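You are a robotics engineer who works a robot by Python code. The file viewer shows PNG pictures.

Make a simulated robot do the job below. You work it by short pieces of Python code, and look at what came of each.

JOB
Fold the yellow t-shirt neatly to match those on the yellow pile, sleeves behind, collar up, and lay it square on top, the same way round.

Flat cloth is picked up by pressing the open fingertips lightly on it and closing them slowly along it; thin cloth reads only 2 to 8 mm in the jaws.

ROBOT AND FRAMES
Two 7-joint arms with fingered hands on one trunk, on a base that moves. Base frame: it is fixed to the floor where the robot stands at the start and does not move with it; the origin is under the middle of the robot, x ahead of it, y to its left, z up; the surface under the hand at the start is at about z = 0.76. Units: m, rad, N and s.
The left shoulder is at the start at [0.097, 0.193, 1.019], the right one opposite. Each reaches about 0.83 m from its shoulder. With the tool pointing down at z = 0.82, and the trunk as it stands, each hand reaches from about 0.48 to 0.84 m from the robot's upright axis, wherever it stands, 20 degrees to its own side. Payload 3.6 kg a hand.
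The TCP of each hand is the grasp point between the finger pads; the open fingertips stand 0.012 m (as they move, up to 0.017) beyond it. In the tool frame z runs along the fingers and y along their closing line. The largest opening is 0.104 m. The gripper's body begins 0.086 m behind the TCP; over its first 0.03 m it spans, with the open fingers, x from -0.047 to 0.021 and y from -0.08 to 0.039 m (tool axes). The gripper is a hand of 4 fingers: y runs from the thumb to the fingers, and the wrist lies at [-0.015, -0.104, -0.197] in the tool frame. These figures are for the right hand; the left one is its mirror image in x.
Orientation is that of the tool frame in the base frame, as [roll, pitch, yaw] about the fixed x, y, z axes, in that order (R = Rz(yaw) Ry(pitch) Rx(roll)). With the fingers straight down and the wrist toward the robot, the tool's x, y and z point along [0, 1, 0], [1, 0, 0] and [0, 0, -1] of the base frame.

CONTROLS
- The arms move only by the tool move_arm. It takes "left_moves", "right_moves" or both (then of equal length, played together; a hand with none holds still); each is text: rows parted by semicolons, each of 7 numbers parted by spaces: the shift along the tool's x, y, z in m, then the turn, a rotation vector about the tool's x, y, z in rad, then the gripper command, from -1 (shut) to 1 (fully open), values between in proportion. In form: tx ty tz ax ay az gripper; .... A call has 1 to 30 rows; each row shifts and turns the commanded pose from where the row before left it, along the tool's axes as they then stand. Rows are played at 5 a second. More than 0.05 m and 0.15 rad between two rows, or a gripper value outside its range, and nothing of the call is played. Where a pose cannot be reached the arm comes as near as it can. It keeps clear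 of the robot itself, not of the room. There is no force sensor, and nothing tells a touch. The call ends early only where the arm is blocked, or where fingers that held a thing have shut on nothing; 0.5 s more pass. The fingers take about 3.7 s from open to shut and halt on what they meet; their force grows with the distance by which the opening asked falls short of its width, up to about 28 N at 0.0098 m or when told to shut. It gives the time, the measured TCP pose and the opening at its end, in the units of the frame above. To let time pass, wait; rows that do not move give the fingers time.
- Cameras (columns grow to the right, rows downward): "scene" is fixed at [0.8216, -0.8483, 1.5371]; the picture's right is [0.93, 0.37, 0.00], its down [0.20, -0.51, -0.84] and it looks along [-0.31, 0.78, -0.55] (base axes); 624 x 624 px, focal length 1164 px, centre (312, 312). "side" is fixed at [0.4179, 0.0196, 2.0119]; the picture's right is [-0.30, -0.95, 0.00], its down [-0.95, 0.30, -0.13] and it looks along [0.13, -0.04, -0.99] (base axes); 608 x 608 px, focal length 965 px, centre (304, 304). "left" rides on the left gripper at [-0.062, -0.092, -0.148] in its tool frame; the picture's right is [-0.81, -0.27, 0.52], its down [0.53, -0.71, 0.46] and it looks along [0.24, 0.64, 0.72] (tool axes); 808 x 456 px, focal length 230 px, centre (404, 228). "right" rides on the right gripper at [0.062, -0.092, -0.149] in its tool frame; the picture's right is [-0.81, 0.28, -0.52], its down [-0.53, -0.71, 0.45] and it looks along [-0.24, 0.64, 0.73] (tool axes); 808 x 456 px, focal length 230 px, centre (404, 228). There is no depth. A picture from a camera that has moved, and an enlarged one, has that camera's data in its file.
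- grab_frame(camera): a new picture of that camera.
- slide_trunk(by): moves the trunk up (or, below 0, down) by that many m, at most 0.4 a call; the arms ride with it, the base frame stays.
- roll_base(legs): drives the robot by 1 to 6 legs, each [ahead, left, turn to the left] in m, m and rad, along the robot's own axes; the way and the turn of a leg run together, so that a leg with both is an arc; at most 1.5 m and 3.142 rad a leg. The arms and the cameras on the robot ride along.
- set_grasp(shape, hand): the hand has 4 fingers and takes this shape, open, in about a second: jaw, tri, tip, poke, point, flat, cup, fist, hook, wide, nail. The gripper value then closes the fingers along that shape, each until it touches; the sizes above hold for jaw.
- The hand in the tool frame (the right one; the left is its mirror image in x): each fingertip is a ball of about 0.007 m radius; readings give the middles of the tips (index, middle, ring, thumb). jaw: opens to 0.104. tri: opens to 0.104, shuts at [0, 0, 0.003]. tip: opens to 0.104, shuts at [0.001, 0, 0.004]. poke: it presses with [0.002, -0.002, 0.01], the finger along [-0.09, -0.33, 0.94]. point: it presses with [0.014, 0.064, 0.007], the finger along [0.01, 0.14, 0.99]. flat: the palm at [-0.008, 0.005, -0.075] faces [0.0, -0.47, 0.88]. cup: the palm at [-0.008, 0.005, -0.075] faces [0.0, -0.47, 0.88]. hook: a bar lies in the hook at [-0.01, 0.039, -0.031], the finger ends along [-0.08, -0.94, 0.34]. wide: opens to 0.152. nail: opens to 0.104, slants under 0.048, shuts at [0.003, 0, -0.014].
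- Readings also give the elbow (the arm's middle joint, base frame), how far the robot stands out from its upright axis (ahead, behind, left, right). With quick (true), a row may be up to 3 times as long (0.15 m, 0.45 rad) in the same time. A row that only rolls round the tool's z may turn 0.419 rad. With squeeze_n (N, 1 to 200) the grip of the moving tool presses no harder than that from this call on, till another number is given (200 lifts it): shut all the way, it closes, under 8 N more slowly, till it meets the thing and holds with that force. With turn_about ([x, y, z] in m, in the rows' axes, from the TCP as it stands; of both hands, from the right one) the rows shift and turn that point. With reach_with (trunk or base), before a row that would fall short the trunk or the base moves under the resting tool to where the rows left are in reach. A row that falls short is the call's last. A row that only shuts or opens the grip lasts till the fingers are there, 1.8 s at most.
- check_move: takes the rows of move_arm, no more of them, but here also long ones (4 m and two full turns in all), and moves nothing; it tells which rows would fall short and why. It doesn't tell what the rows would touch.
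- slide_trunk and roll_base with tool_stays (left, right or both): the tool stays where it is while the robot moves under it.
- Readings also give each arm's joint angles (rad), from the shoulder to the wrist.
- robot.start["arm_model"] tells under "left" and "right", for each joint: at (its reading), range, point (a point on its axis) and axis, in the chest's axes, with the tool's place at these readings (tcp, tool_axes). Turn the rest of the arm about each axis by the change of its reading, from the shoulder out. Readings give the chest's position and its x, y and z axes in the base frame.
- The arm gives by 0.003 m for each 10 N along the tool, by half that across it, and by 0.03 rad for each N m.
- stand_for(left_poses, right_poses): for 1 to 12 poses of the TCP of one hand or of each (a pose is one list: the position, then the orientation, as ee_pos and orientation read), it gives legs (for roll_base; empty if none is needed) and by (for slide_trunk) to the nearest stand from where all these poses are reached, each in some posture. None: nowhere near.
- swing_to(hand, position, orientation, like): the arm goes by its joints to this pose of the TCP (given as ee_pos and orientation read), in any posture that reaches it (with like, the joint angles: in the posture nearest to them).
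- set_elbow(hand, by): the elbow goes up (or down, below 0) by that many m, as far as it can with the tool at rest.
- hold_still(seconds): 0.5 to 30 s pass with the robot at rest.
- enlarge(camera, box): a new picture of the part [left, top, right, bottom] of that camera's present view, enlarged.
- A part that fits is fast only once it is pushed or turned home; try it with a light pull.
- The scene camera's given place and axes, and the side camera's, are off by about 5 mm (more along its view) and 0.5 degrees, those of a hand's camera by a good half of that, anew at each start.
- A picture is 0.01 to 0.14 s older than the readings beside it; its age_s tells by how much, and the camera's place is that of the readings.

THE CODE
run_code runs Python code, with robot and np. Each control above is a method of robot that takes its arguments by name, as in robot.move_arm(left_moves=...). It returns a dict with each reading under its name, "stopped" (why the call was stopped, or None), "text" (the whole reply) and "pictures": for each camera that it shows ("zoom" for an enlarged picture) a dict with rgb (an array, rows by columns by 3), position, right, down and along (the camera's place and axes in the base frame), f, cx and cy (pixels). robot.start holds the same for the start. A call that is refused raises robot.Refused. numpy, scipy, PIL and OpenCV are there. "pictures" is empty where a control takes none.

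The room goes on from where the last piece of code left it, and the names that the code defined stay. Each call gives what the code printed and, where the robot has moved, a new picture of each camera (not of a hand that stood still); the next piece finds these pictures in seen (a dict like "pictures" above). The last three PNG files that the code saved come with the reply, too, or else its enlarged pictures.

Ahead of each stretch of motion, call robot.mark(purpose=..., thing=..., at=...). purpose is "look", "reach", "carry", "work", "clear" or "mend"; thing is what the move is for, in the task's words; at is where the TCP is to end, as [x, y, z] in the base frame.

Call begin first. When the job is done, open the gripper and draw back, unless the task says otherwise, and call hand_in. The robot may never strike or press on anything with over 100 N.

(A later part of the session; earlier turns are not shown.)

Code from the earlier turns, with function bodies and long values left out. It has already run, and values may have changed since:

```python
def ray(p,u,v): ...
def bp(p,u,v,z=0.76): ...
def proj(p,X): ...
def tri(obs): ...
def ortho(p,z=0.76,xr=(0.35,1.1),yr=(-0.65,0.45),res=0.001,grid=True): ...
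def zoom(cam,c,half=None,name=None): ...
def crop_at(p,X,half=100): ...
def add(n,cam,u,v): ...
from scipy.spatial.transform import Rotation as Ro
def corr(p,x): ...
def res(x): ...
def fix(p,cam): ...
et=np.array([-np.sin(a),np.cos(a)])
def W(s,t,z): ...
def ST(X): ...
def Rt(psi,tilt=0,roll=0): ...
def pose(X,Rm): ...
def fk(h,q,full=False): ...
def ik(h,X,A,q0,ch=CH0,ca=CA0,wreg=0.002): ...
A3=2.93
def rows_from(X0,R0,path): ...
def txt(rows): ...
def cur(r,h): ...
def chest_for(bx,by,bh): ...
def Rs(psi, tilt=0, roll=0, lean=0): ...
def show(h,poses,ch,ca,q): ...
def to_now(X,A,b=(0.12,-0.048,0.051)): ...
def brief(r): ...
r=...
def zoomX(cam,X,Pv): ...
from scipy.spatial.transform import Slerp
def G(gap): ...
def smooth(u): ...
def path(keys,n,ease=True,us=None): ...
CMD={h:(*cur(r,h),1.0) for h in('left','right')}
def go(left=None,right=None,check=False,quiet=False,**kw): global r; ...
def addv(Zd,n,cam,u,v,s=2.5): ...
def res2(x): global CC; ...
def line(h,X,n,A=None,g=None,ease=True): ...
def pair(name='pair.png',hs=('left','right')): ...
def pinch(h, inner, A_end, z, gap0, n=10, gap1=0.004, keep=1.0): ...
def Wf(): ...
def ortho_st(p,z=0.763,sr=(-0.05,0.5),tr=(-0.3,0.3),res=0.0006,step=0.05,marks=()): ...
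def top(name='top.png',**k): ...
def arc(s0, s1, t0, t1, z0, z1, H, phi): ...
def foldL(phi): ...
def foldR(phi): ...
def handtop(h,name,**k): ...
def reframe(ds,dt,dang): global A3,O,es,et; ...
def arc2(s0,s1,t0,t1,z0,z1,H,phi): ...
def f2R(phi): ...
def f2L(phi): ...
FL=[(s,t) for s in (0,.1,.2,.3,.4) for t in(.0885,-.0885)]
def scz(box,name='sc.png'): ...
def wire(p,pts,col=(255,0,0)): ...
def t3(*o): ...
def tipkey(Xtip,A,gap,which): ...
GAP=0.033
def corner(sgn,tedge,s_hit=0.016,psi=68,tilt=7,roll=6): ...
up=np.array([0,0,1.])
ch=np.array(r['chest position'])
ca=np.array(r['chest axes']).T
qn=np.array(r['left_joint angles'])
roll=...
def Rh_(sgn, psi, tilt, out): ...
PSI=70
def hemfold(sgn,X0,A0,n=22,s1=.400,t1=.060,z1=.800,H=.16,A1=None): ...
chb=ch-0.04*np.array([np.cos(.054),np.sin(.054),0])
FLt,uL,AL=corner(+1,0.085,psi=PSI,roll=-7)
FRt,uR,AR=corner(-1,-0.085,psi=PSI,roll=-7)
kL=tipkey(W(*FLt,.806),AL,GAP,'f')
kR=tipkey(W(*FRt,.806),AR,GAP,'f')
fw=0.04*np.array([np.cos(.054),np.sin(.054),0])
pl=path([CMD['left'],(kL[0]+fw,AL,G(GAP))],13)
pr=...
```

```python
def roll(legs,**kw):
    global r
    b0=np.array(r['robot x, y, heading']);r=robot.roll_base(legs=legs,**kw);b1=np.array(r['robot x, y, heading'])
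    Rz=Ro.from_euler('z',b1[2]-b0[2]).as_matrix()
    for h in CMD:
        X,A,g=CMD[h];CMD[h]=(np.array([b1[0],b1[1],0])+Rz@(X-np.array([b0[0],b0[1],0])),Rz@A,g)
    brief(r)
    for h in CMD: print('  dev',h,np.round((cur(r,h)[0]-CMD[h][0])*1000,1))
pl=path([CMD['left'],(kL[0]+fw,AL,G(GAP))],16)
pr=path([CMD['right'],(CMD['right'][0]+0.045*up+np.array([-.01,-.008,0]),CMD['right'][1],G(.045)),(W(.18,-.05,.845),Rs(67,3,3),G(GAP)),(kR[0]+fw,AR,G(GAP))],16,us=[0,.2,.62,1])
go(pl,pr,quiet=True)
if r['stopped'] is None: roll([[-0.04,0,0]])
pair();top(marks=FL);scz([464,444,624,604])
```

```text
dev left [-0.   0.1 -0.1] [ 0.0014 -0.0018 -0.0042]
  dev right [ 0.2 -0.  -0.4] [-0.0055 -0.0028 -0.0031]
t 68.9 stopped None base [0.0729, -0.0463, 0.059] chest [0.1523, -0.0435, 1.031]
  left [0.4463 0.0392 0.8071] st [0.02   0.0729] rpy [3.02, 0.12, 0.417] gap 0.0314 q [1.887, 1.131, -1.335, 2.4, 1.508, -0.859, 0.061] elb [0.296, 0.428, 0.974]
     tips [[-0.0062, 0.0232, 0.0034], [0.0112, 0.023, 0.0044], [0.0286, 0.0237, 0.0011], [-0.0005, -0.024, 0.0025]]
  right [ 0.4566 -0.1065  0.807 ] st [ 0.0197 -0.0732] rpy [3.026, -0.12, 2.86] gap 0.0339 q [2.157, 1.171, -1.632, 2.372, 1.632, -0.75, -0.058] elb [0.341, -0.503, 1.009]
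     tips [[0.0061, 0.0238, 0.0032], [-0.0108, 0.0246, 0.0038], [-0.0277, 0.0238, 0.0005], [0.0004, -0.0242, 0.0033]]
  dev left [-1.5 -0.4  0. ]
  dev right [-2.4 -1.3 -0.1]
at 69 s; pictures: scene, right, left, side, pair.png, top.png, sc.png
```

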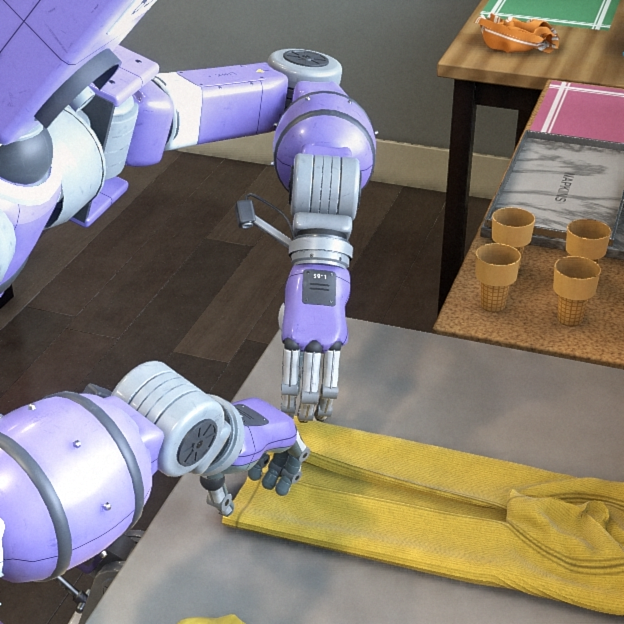

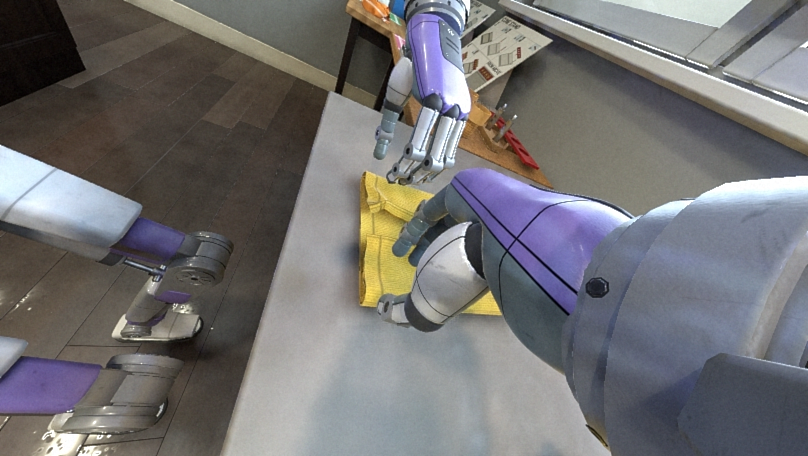

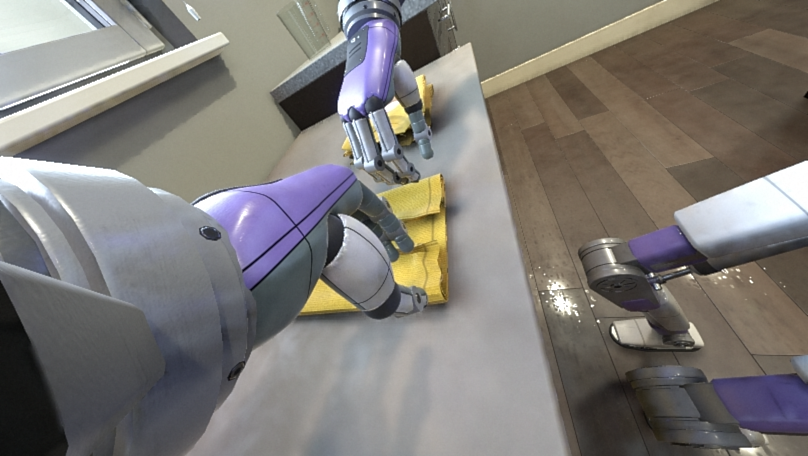

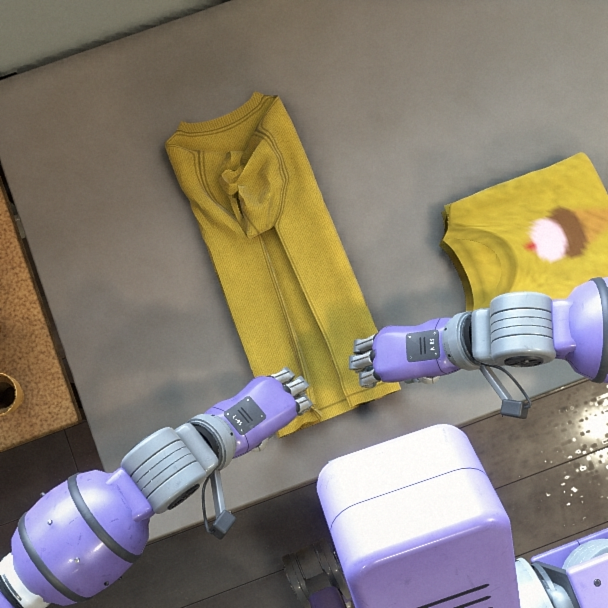

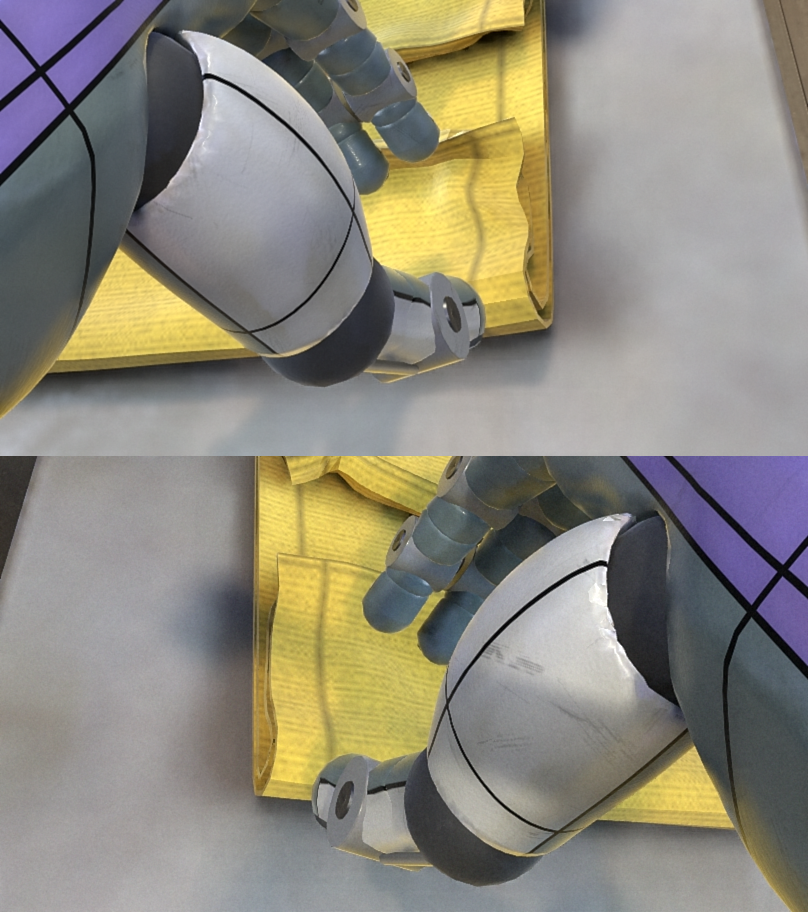

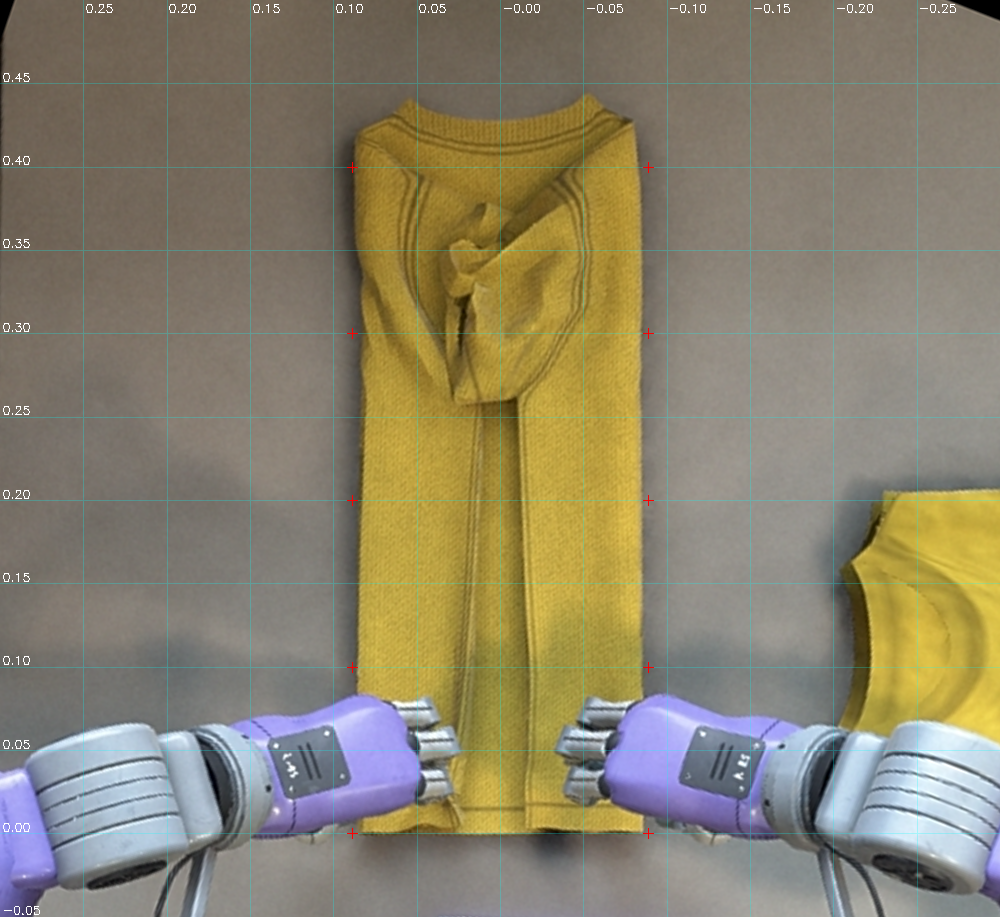

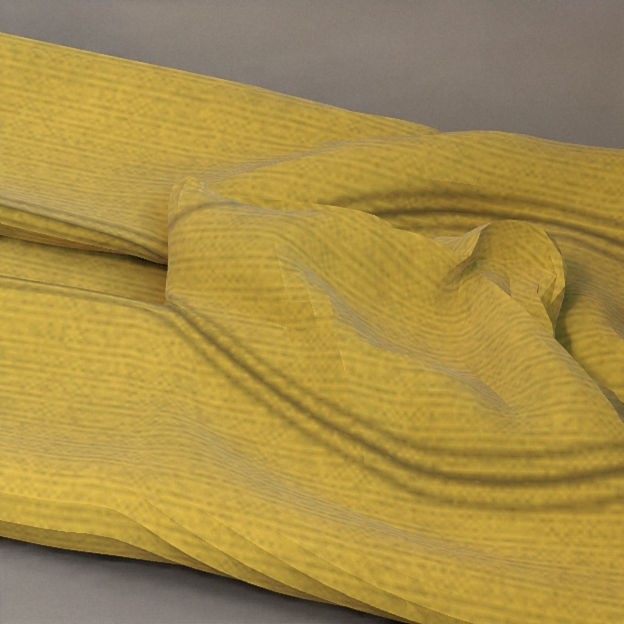

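```python
for h in CMD: CMD[h]=(cur(r,h)[0],CMD[h][1],CMD[h][2])
kL=tipkey(W(*FLt,.7725),AL,GAP,'f');kR=tipkey(W(*FRt,.7725),AR,GAP,'f')
go(path([CMD['left'],kL],4),path([CMD['right'],kR],4),quiet=True)
def scoop(sgn,F,n=8,g1=0.006,z=.7725):
    out=[]
    for i in range(1,n+1):
        gp=GAP+(g1-GAP)*i/n;tl=min(16,np.degrees(np.arcsin(0.0057/(gp+.014))))
        out.append(tipkey(W(*F,z),Rs(-sgn*PSI,tl,-7*sgn),gp,'f'))
    out.append((out[-1][0],out[-1][1],-1.0));return out
robot.mark(purpose='work',thing='yellow t-shirt, pinch both hem corners',at=[float(v) for v in scoop(-1,FRt)[-1][0]])
go(scoop(1,FLt),scoop(-1,FRt),squeeze_n=15);pair();top(marks=FL)
```

```text
dev left [0.  0.1 1.5] [ 0.0013 -0.004  -0.0041]
  dev right [ 0.2 -0.4  1.5] [-0.008  -0.0041 -0.0018]
t 72.7 stopped None base [0.0727, -0.0463, 0.059] chest [0.1524, -0.0435, 1.031]
  left [0.452  0.0277 0.7739] st [0.0248 0.061 ] rpy [2.864, 0.118, 0.41] gap 0.0118 q [1.717, 1.169, -1.368, 2.375, 1.407, -0.609, -0.045] elb [0.2761, 0.432, 0.953]
     tips [[-0.0058, 0.0102, 0.0035], [0.0105, 0.0113, 0.003], [0.0278, 0.0082, 0.0006], [-0.001, -0.0074, 0.0008]]
  right [ 0.4615 -0.0938  0.7741] st [ 0.0255 -0.0609] rpy [2.869, -0.116, 2.855] gap 0.0074 q [1.991, 1.204, -1.663, 2.353, 1.539, -0.51, -0.154] elb [0.329, -0.508, 0.985]
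     tips [[0.0067, 0.0112, 0.0037], [-0.0108, 0.0096, 0.0025], [-0.0279, 0.0068, 0.0016], [0.0007, -0.0045, 0.0009]]
  dev left [-0.3  0.6  0.3] [ 0.0032 -0.0032 -0.0113]
  dev right [ 0.5 -0.5  0.5] [-0.0081 -0.0041 -0.0088]
at 73 s; pictures: scene, right, left, side, pair.png, top.png
```

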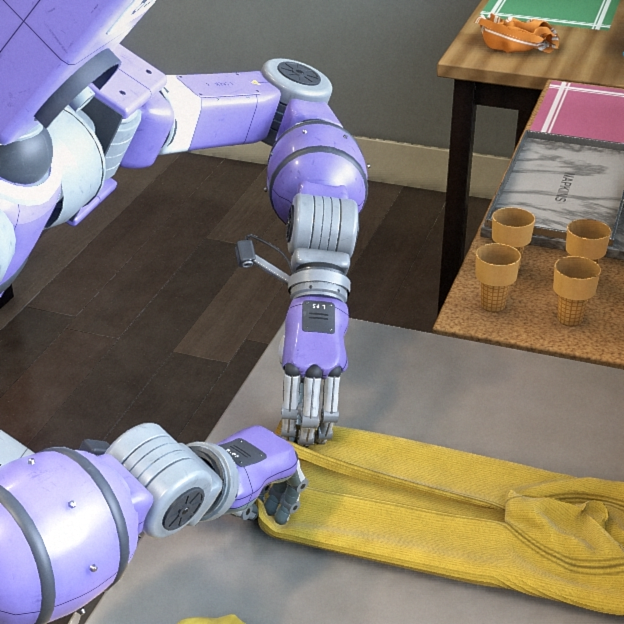

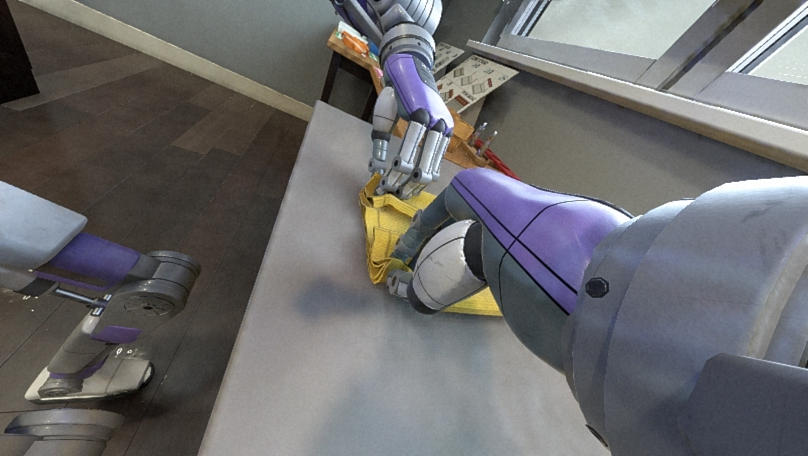

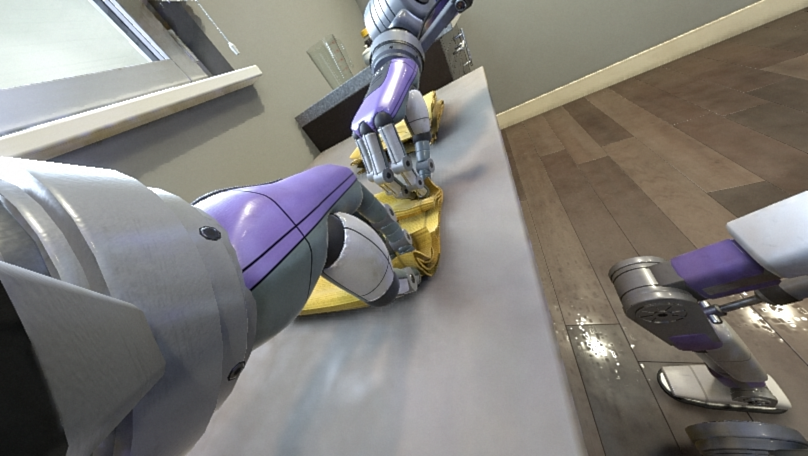

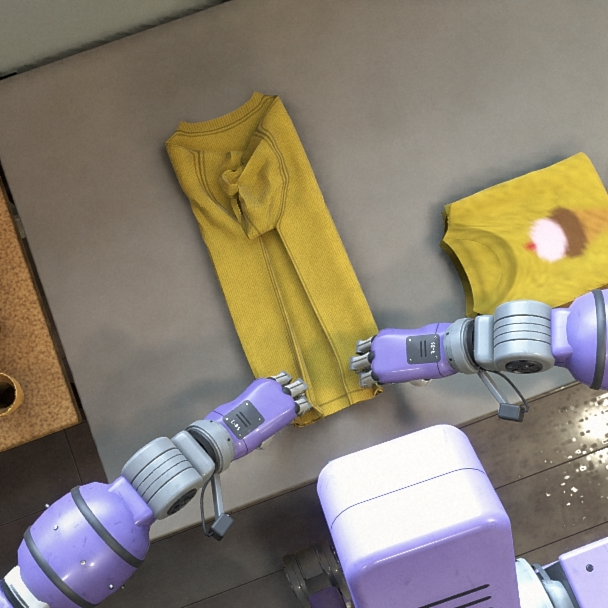

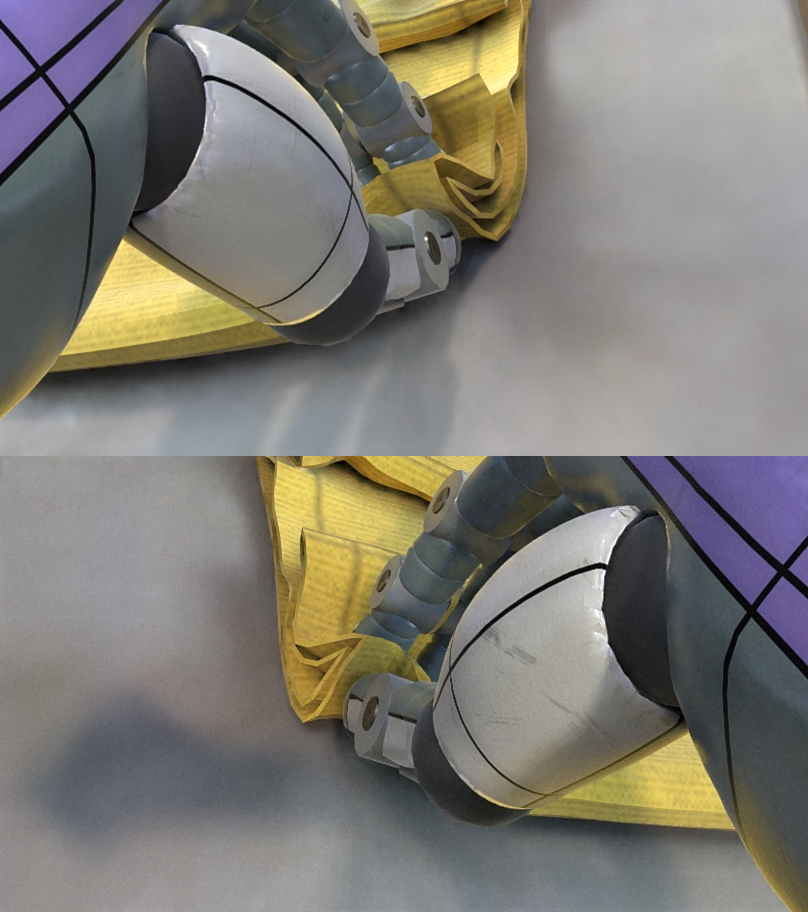

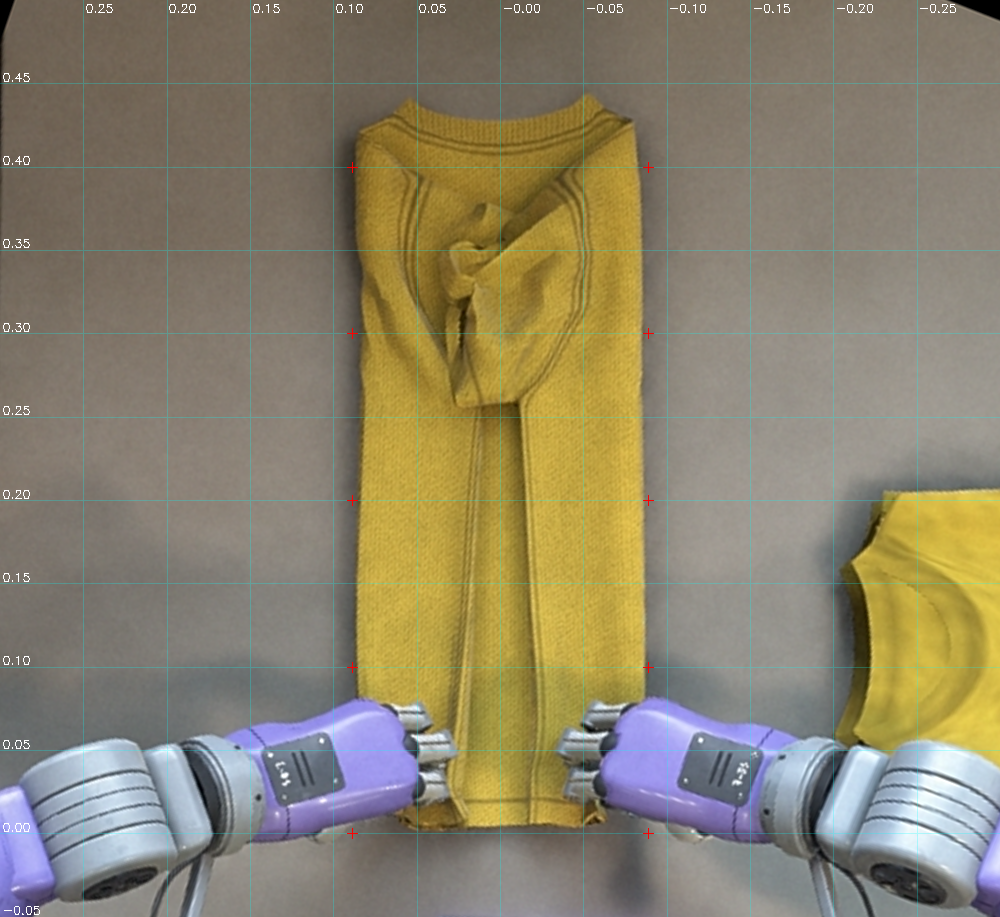

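```python
HL=hemfold(1,CMD['left'][0]+[0,0,.001],CMD['left'][1],n=24,s1=.392,t1=.062,z1=.803);HR=hemfold(-1,CMD['right'][0]+[0,0,.001],CMD['right'][1],n=24,s1=.392,t1=.062,z1=.803)
print(max(np.linalg.norm(x[3:6]) for x in rows_from(*CMD['left'][:2],HL)),max(np.linalg.norm(x[:3]) for x in rows_from(*CMD['left'][:2],HL)))
go(HL,HR,check=True)
robot.mark(purpose='work',thing='yellow t-shirt, fold hem up to the collar',at=[float(v) for v in HR[-1][0]])
go(HL[:13],HR[:13]);pair()
```

```text
0.09997193254979651 0.02856841386521493
every row is in reach
t 76.0 stopped None base [0.0726, -0.0464, 0.059] chest [0.1522, -0.0435, 1.0304]
  left [0.6625 0.0409 0.9465] st [0.2357 0.059 ] rpy [2.856, 0.528, 1.227] gap 0.008 q [2.046, 0.892, -1.161, 1.908, 1.293, -0.867, 0.927] elb [0.361, 0.387, 0.9929]
     tips [[-0.0054, 0.0093, 0.0027], [0.0109, 0.0097, 0.0037], [0.0278, 0.0054, 0.0006], [0.0, -0.0075, 0.001]]
  right [ 0.6719 -0.0803  0.9457] st [ 0.2364 -0.0625] rpy [2.855, -0.53, 2.043] gap 0.007 q [2.306, 0.942, -1.501, 1.88, 1.435, -0.679, 0.899] elb [0.397, -0.459, 1.039]
     tips [[0.0046, 0.0097, 0.0035], [-0.0108, 0.0096, 0.0025], [-0.0285, 0.0047, 0.0009], [0.0003, -0.0038, 0.0008]]
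  dev left [-0.2 -2.3  0.7] [ 0.0054 -0.0019 -0.0086]
  dev right [ 0.4 -1.2 -0.1] [-0.0029 -0.0025 -0.0076]
at 76 s; pictures: scene, right, left, side, pair.png
```

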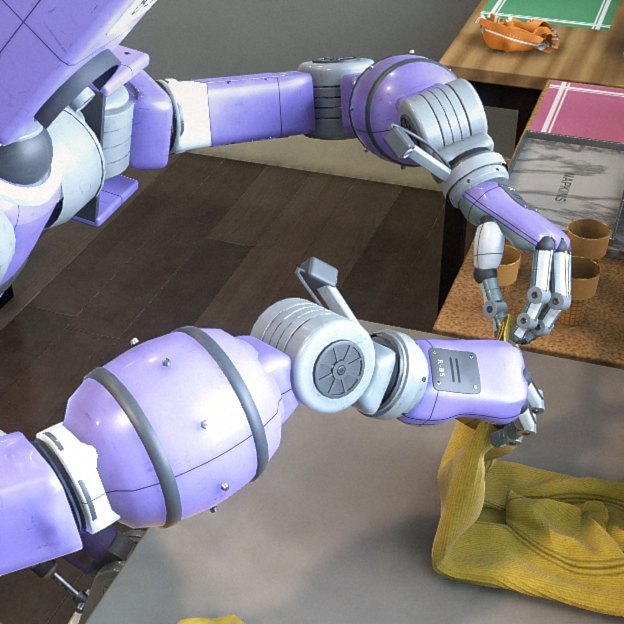

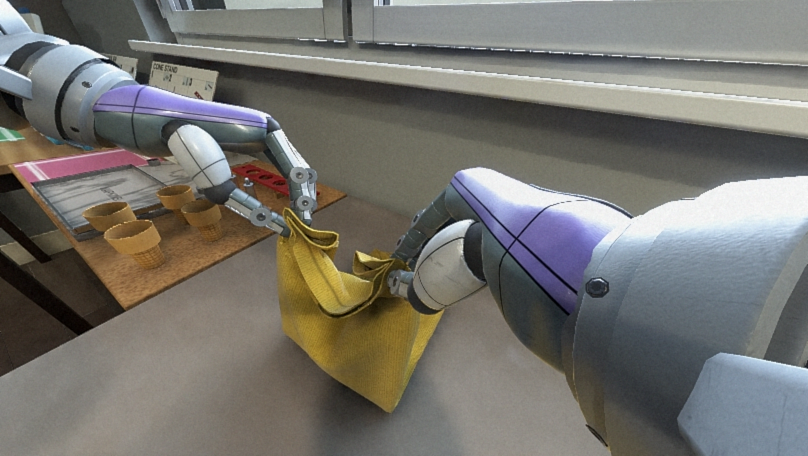

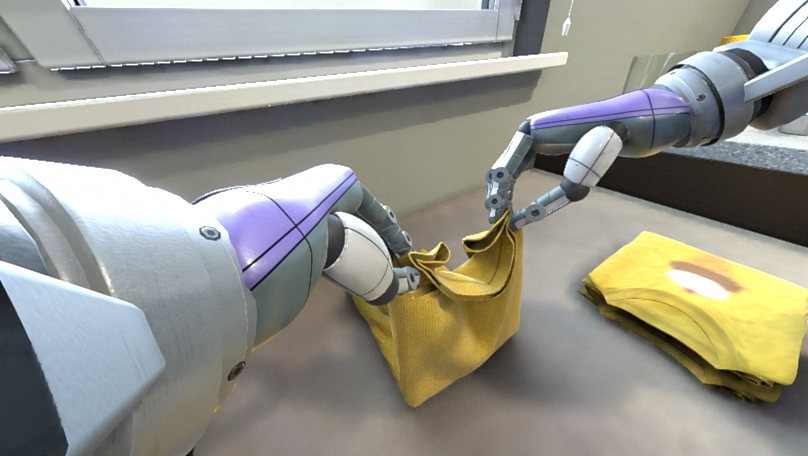

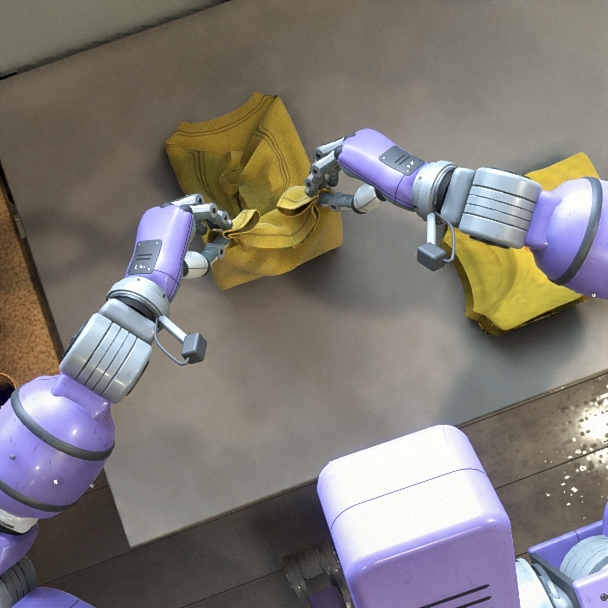

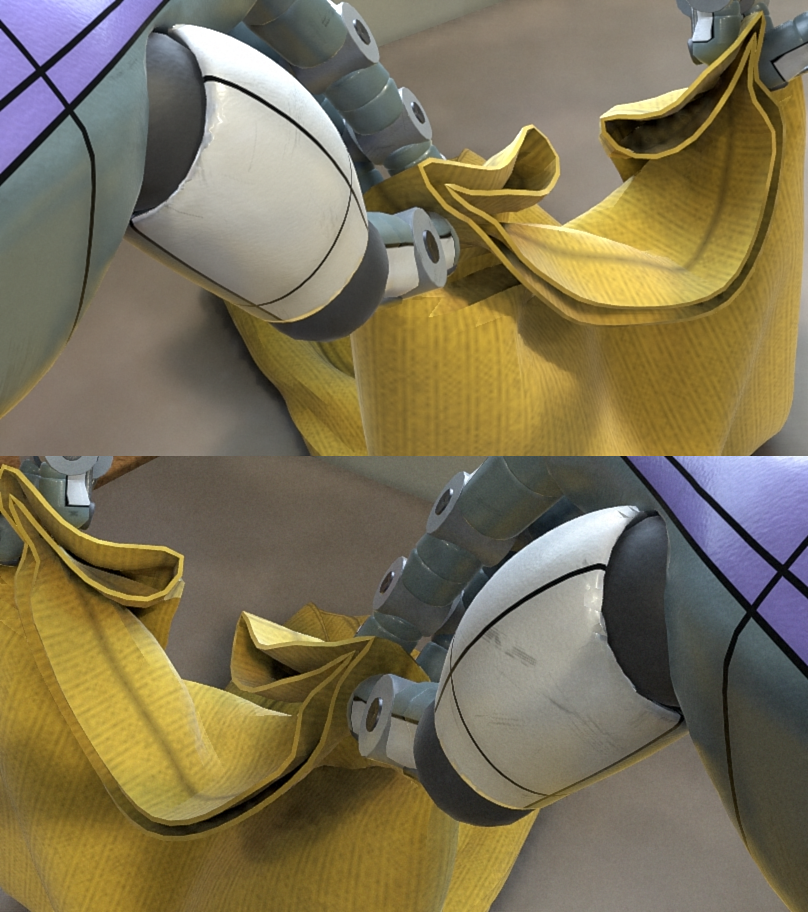

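```python
e3=np.array([*et,0])
def widen(P,sgn,d): return [(X+sgn*e3*d*min(1,(i+1)/3),A,g) for i,(X,A,g) in enumerate(P)]
pl=widen(HL[13:],1,.015);pr=widen(HR[13:],-1,.014)
go(pl[:9],pr[:9]);pair();top(marks=FL+[(.208,0),(.428,0)])
```

```text
t 78.9 stopped None base [0.0727, -0.0463, 0.059] chest [0.1526, -0.0434, 1.0306]
  left [0.8138 0.0665 0.8311] st [0.3885 0.0737] rpy [-3.135, 0.653, 1.566] gap 0.007 q [1.969, 0.475, -1.173, 0.984, 1.536, -0.843, 0.508] elb [0.435, 0.284, 0.959]
     tips [[-0.0063, 0.0091, 0.0037], [0.0113, 0.0094, 0.003], [0.0286, 0.0052, -0.0003], [0.0, -0.0075, 0.001]]
  right [ 0.8242 -0.0855  0.8305] st [ 0.3879 -0.0787] rpy [-3.133, -0.646, 1.702] gap 0.007 q [2.087, 0.487, -1.431, 0.934, 1.798, -0.752, 0.421] elb [0.472, -0.34, 0.985]
     tips [[0.0046, 0.0097, 0.0035], [-0.0111, 0.008, 0.0033], [-0.0285, 0.0047, 0.0009], [0.0003, -0.0038, 0.0008]]
  dev left [ 0.4 -3.3  0.6] [-0.0006 -0.0058 -0.0093]
  dev right [-0.2 -2.7  0. ] [-0.0058 -0.005  -0.0072]
at 79 s; pictures: scene, right, left, side, pair.png, top.png
```

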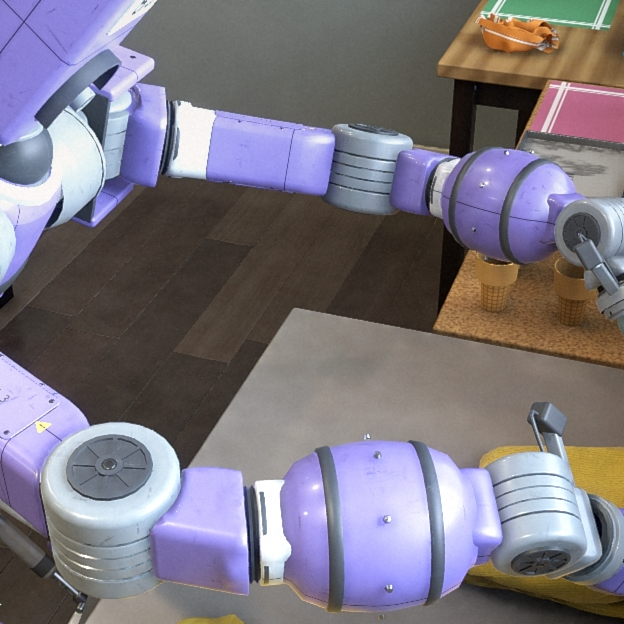

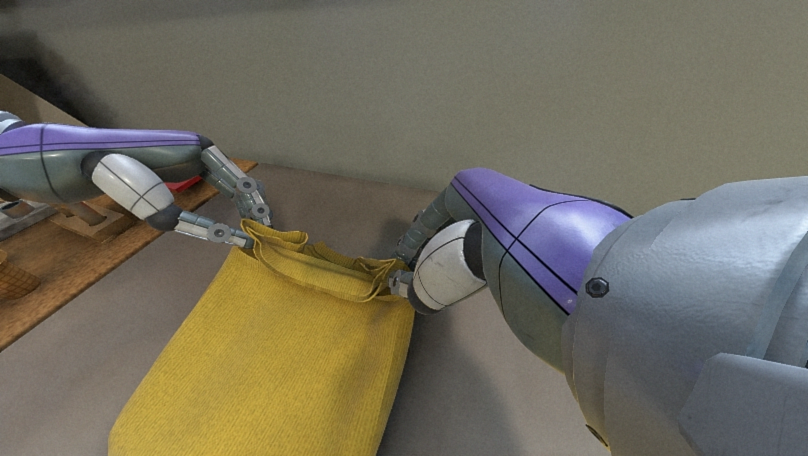

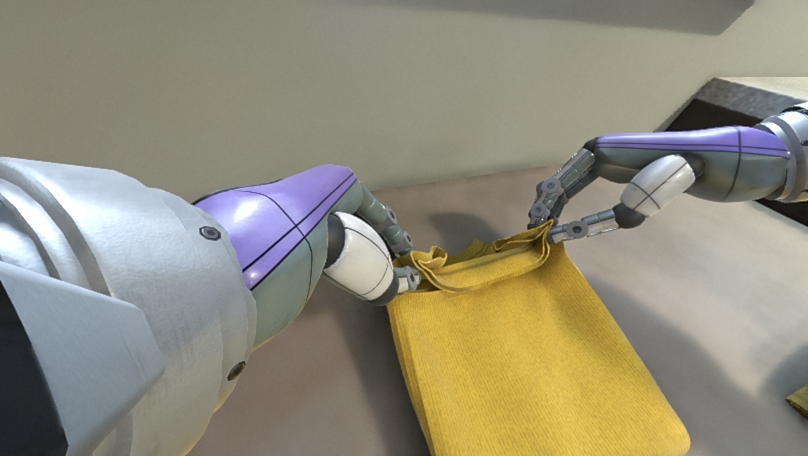

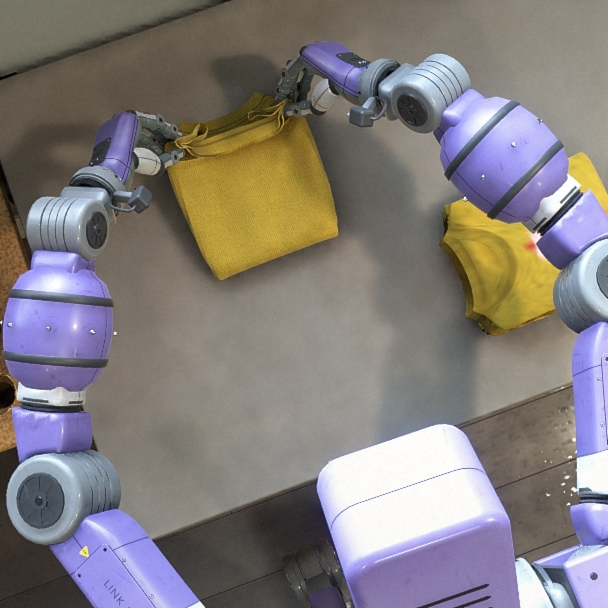

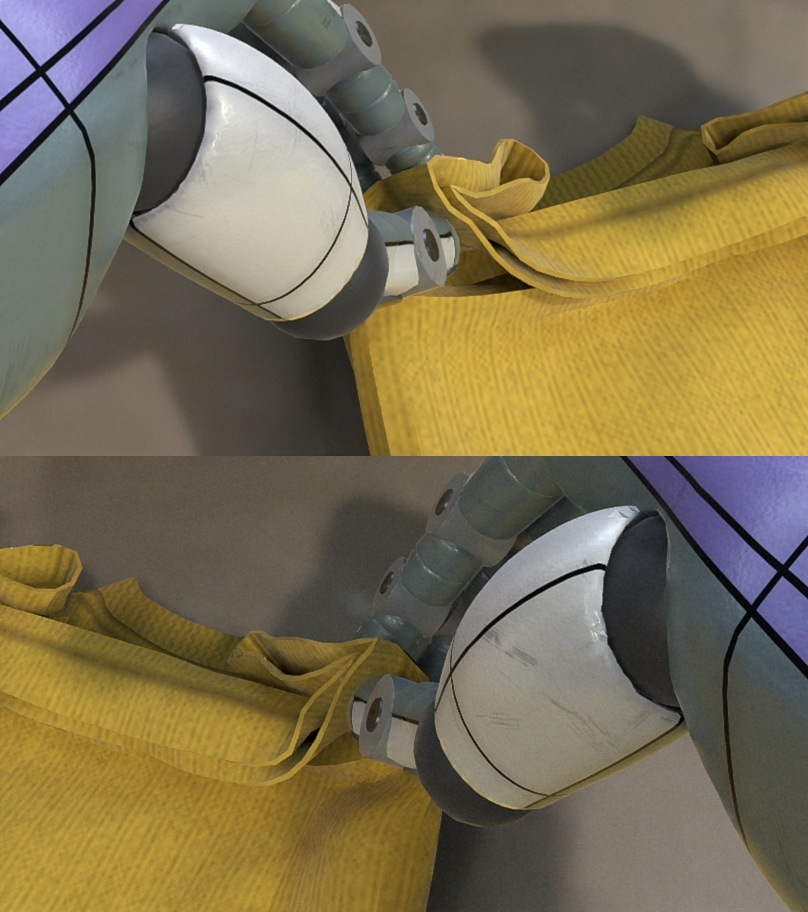

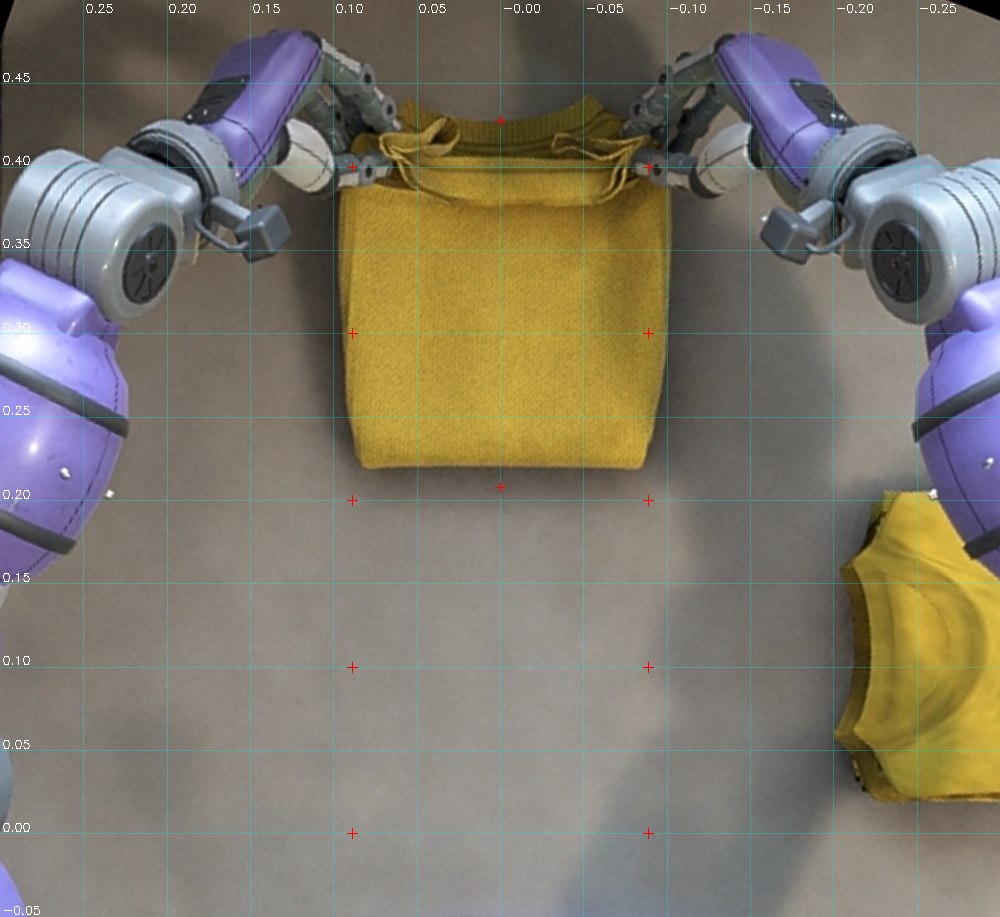

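```python
A1L,A1R=Rh_(1,0,-5,38),Rh_(-1,0,-5,38)
pl=path([CMD['left'],(W(.395,.076,.800),A1L,-1)],4)+[(W(.395+.003*i,.076+.001*i,.800+.0005*i),A1L,G(.008+.0055*i)) for i in range(1,5)]
pr=path([CMD['right'],(W(.395,-.070,.800),A1R,-1)],4)+[(W(.395+.003*i,-.070-.001*i,.800+.0005*i),A1R,G(.008+.0055*i)) for i in range(1,5)]
go(pl,pr,check=True)
go(pl[:4],pr[:4],quiet=True)
robot.mark(purpose='clear',thing='yellow t-shirt, let go of hem',at=[float(v) for v in pr[-1][0]])
go(pl[4:],pr[4:]);pair();top(marks=FL+[(.216,0),(.428,0)],sr=(0.15,0.5),tr=(-.2,.2),res=0.0005)
```

```text
every row is in reach
  dev left [ 0.1 -4.2  0.5] [ 0.0004 -0.0021 -0.0112]
  dev right [ 0.5 -3.3  0.1] [-0.0053  0.0007 -0.0031]
t 85.7 stopped None base [0.0727, -0.0463, 0.059] chest [0.1526, -0.0435, 1.0306]
  left [0.8321 0.0703 0.8022] st [0.407  0.0761] rpy [-3.057, 0.663, 1.63] gap 0.0269 q [1.965, 0.339, -1.124, 0.689, 1.606, -0.885, 0.332] elb [0.45, 0.245, 0.956]
     tips [[-0.0055, 0.0221, 0.0033], [0.0106, 0.022, 0.0041], [0.0281, 0.023, 0.0], [0.0004, -0.0221, 0.0032]]
  right [ 0.8425 -0.0829  0.8021] st [ 0.4063 -0.0774] rpy [-3.053, -0.656, 1.639] gap 0.0294 q [2.049, 0.325, -1.36, 0.613, 1.864, -0.834, 0.244] elb [0.484, -0.291, 0.974]
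     tips [[0.0062, 0.0214, 0.0046], [-0.0106, 0.0217, 0.0037], [-0.0278, 0.0211, 0.0006], [0.0001, -0.0235, 0.002]]
  dev left [ 0.3 -3.9  0.2] [ 0.0004 -0.0021 -0.0112]
  dev right [-0.4 -3.5  0.1] [-0.0073  0.0005 -0.0031]
at 86 s; pictures: scene, right, left, side, pair.png, top.png
```

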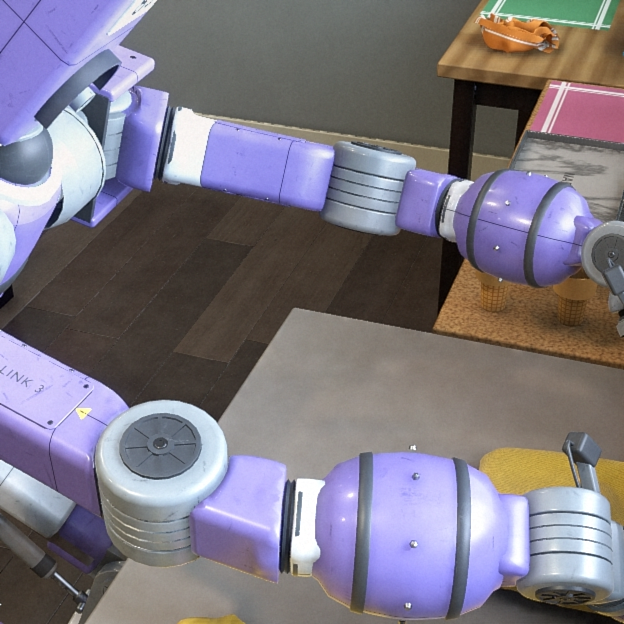

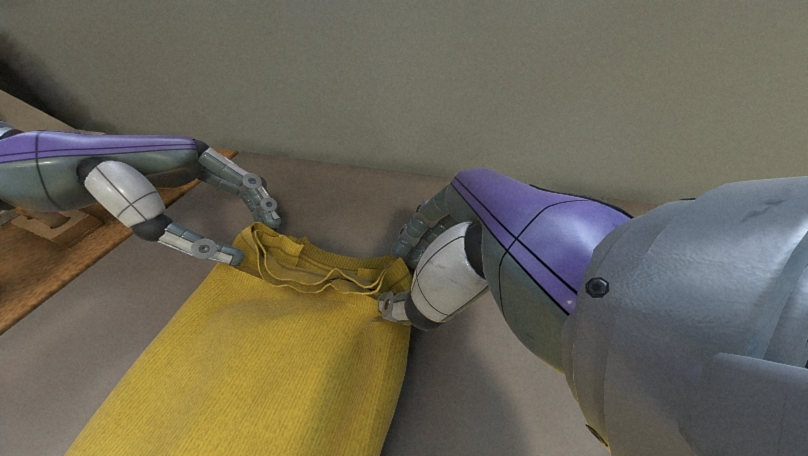

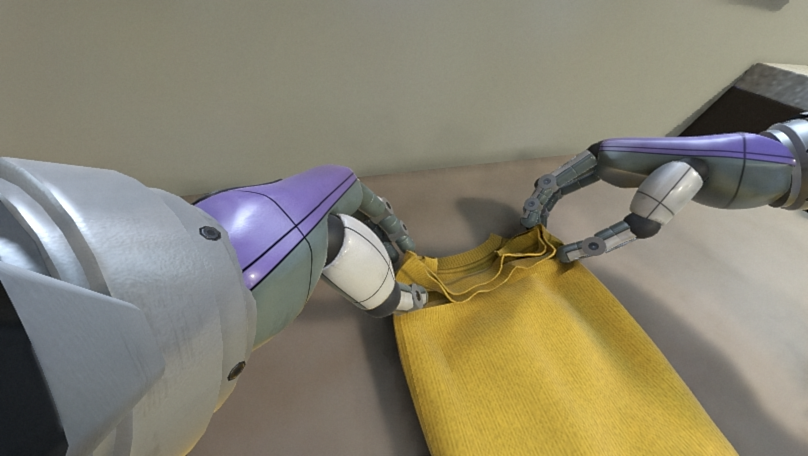

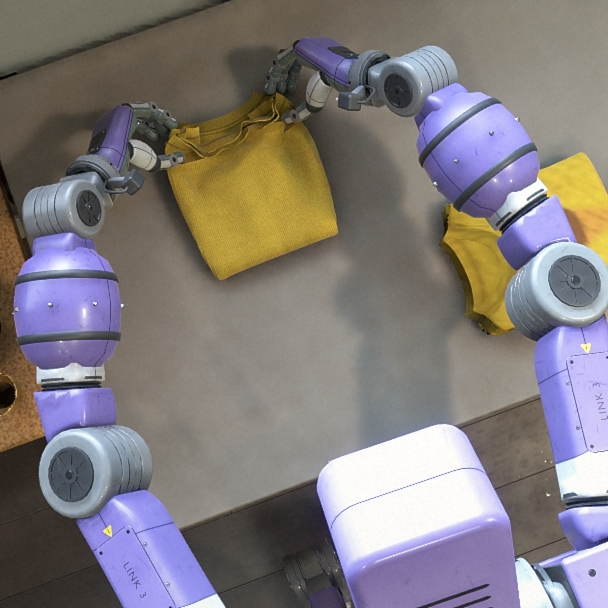

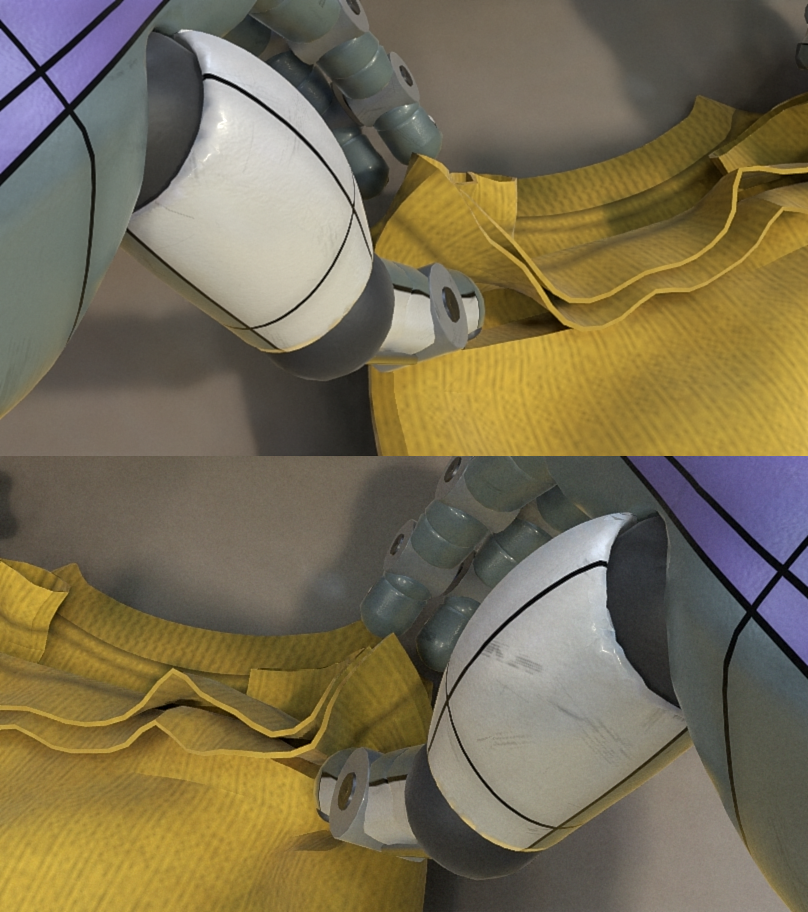

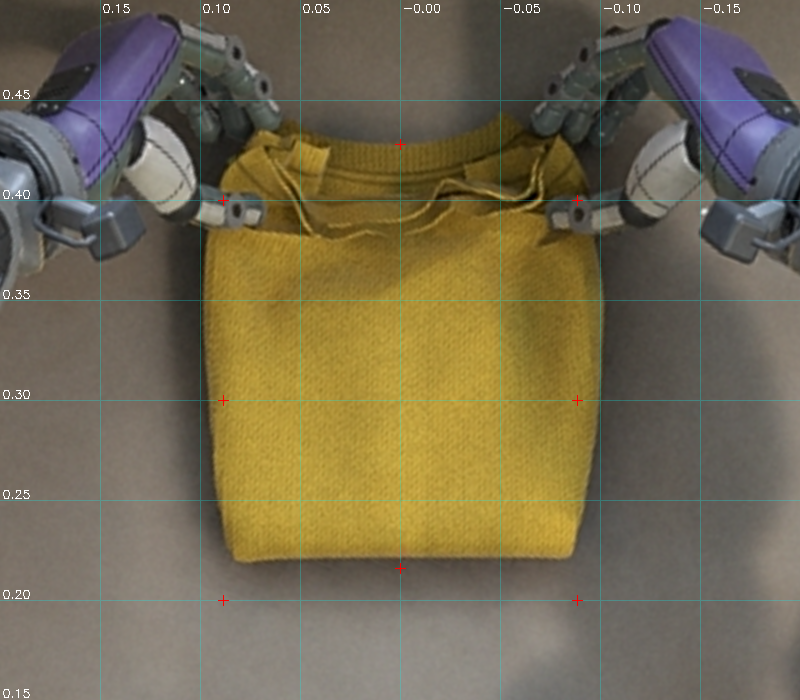

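```python
zl=fix(robot.enlarge(camera='left',box=[380,200,600,324])['pictures']['zoom'],'left')
zr=fix(robot.enlarge(camera='right',box=[210,200,430,324])['pictures']['zoom'],'right')
zd=fix(robot.enlarge(camera='side',box=[155,75,325,245])['pictures']['zoom'],'side')
```

```text
at 86 s; pictures: 249_zoom.png, 250_zoom.png, 251_zoom.png
```

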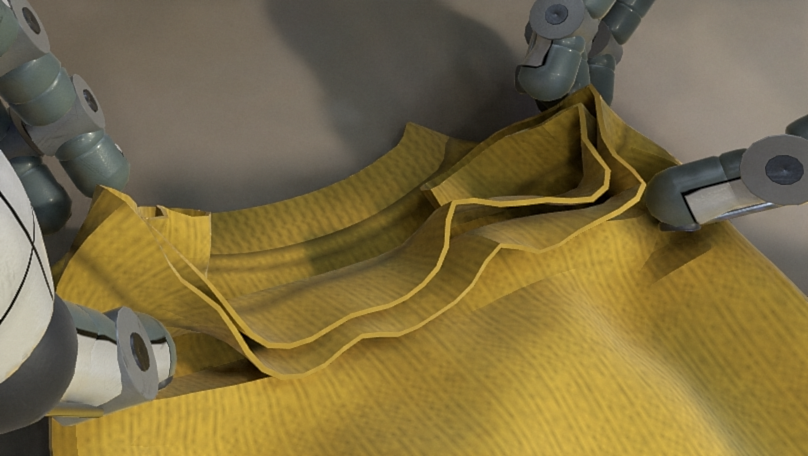

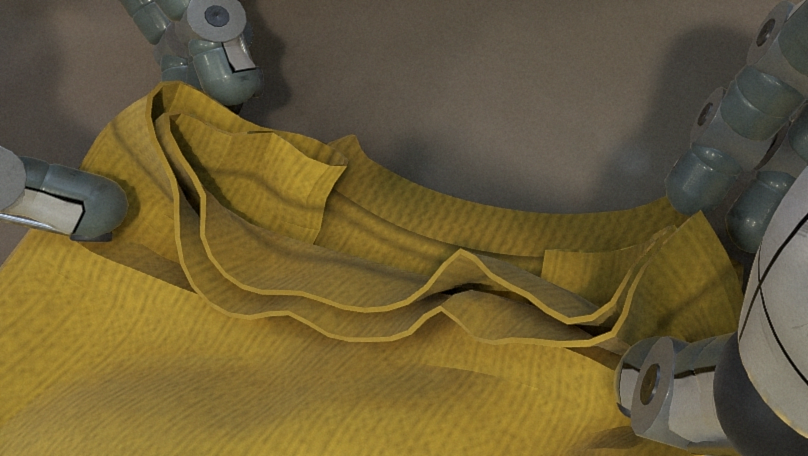

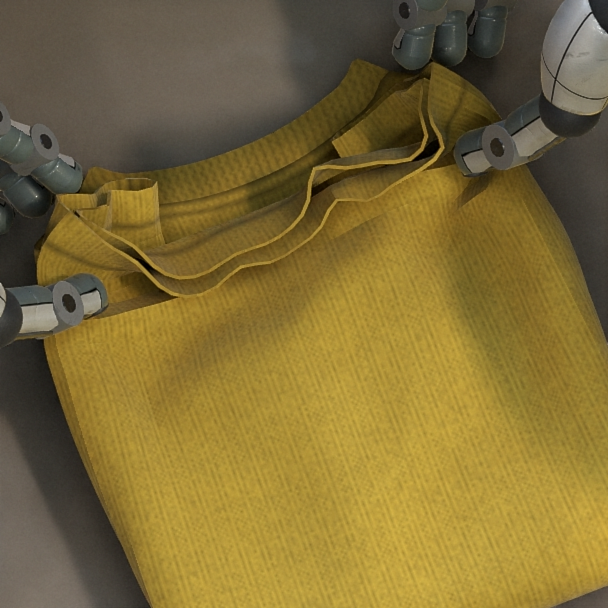

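```python
for nm,a,b,c in [('kink1',(455,204),(463,251),(314,169)),('kink2',(499,246),(442,310),(335,202)),('kink3',(362,337),(288,314),(242,267)),('cornerL',(104,187),(165,84),(58,196)),('cornerR',(590,87),(701,211),(432,63)),('flapL',(211,213),(346,166),(157,180)),('flapR',(428,189),(545,250),(333,140))]:
    print(nm,end=' ');t3((zl,*a),(zr,*b),(zd,*c))
print('collarR',end=' ');t3((zl,408,122),(zd,355,60))
```

```text
kink1 [ 0.3996 -0.0197] 0.7957 [array([ 0.3, -1. ]), array([-0.6,  3.4]), array([-0.9, -1.1])]
kink2 [ 0.3853 -0.0226] 0.7962 [array([0.8, 1.5]), array([-0.6,  2. ]), array([-0.8, -2.1])]
kink3 [0.377  0.0181] 0.788 [array([2.1, 0.4]), array([0.8, 2. ]), array([-2.1, -0.9])]
cornerL [0.4165 0.0711] 0.8135 [array([ 1. , -1.1]), array([ 1.7, -1.2]), array([-0.4,  2.1])]
cornerR [ 0.4181 -0.0733] 0.8055 [array([ 0.5, -1.6]), array([-0.1,  4.4]), array([-1.3, -1. ])]
flapL [0.4211 0.0352] 0.7816 [array([ 0.9, -1.4]), array([0.3, 1.6]), array([-1.1,  0.2])]
flapR [ 0.4131 -0.0304] 0.7785 [array([ 2.7, -0.1]), array([2.5, 1.6]), array([-3.3,  0.1])]
collarR [ 0.4447 -0.0515] 0.7629 [array([0.7, 1.1]), array([-0.5, -0.8])]
at 86 s; pictures: none, as the robot has not moved
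```

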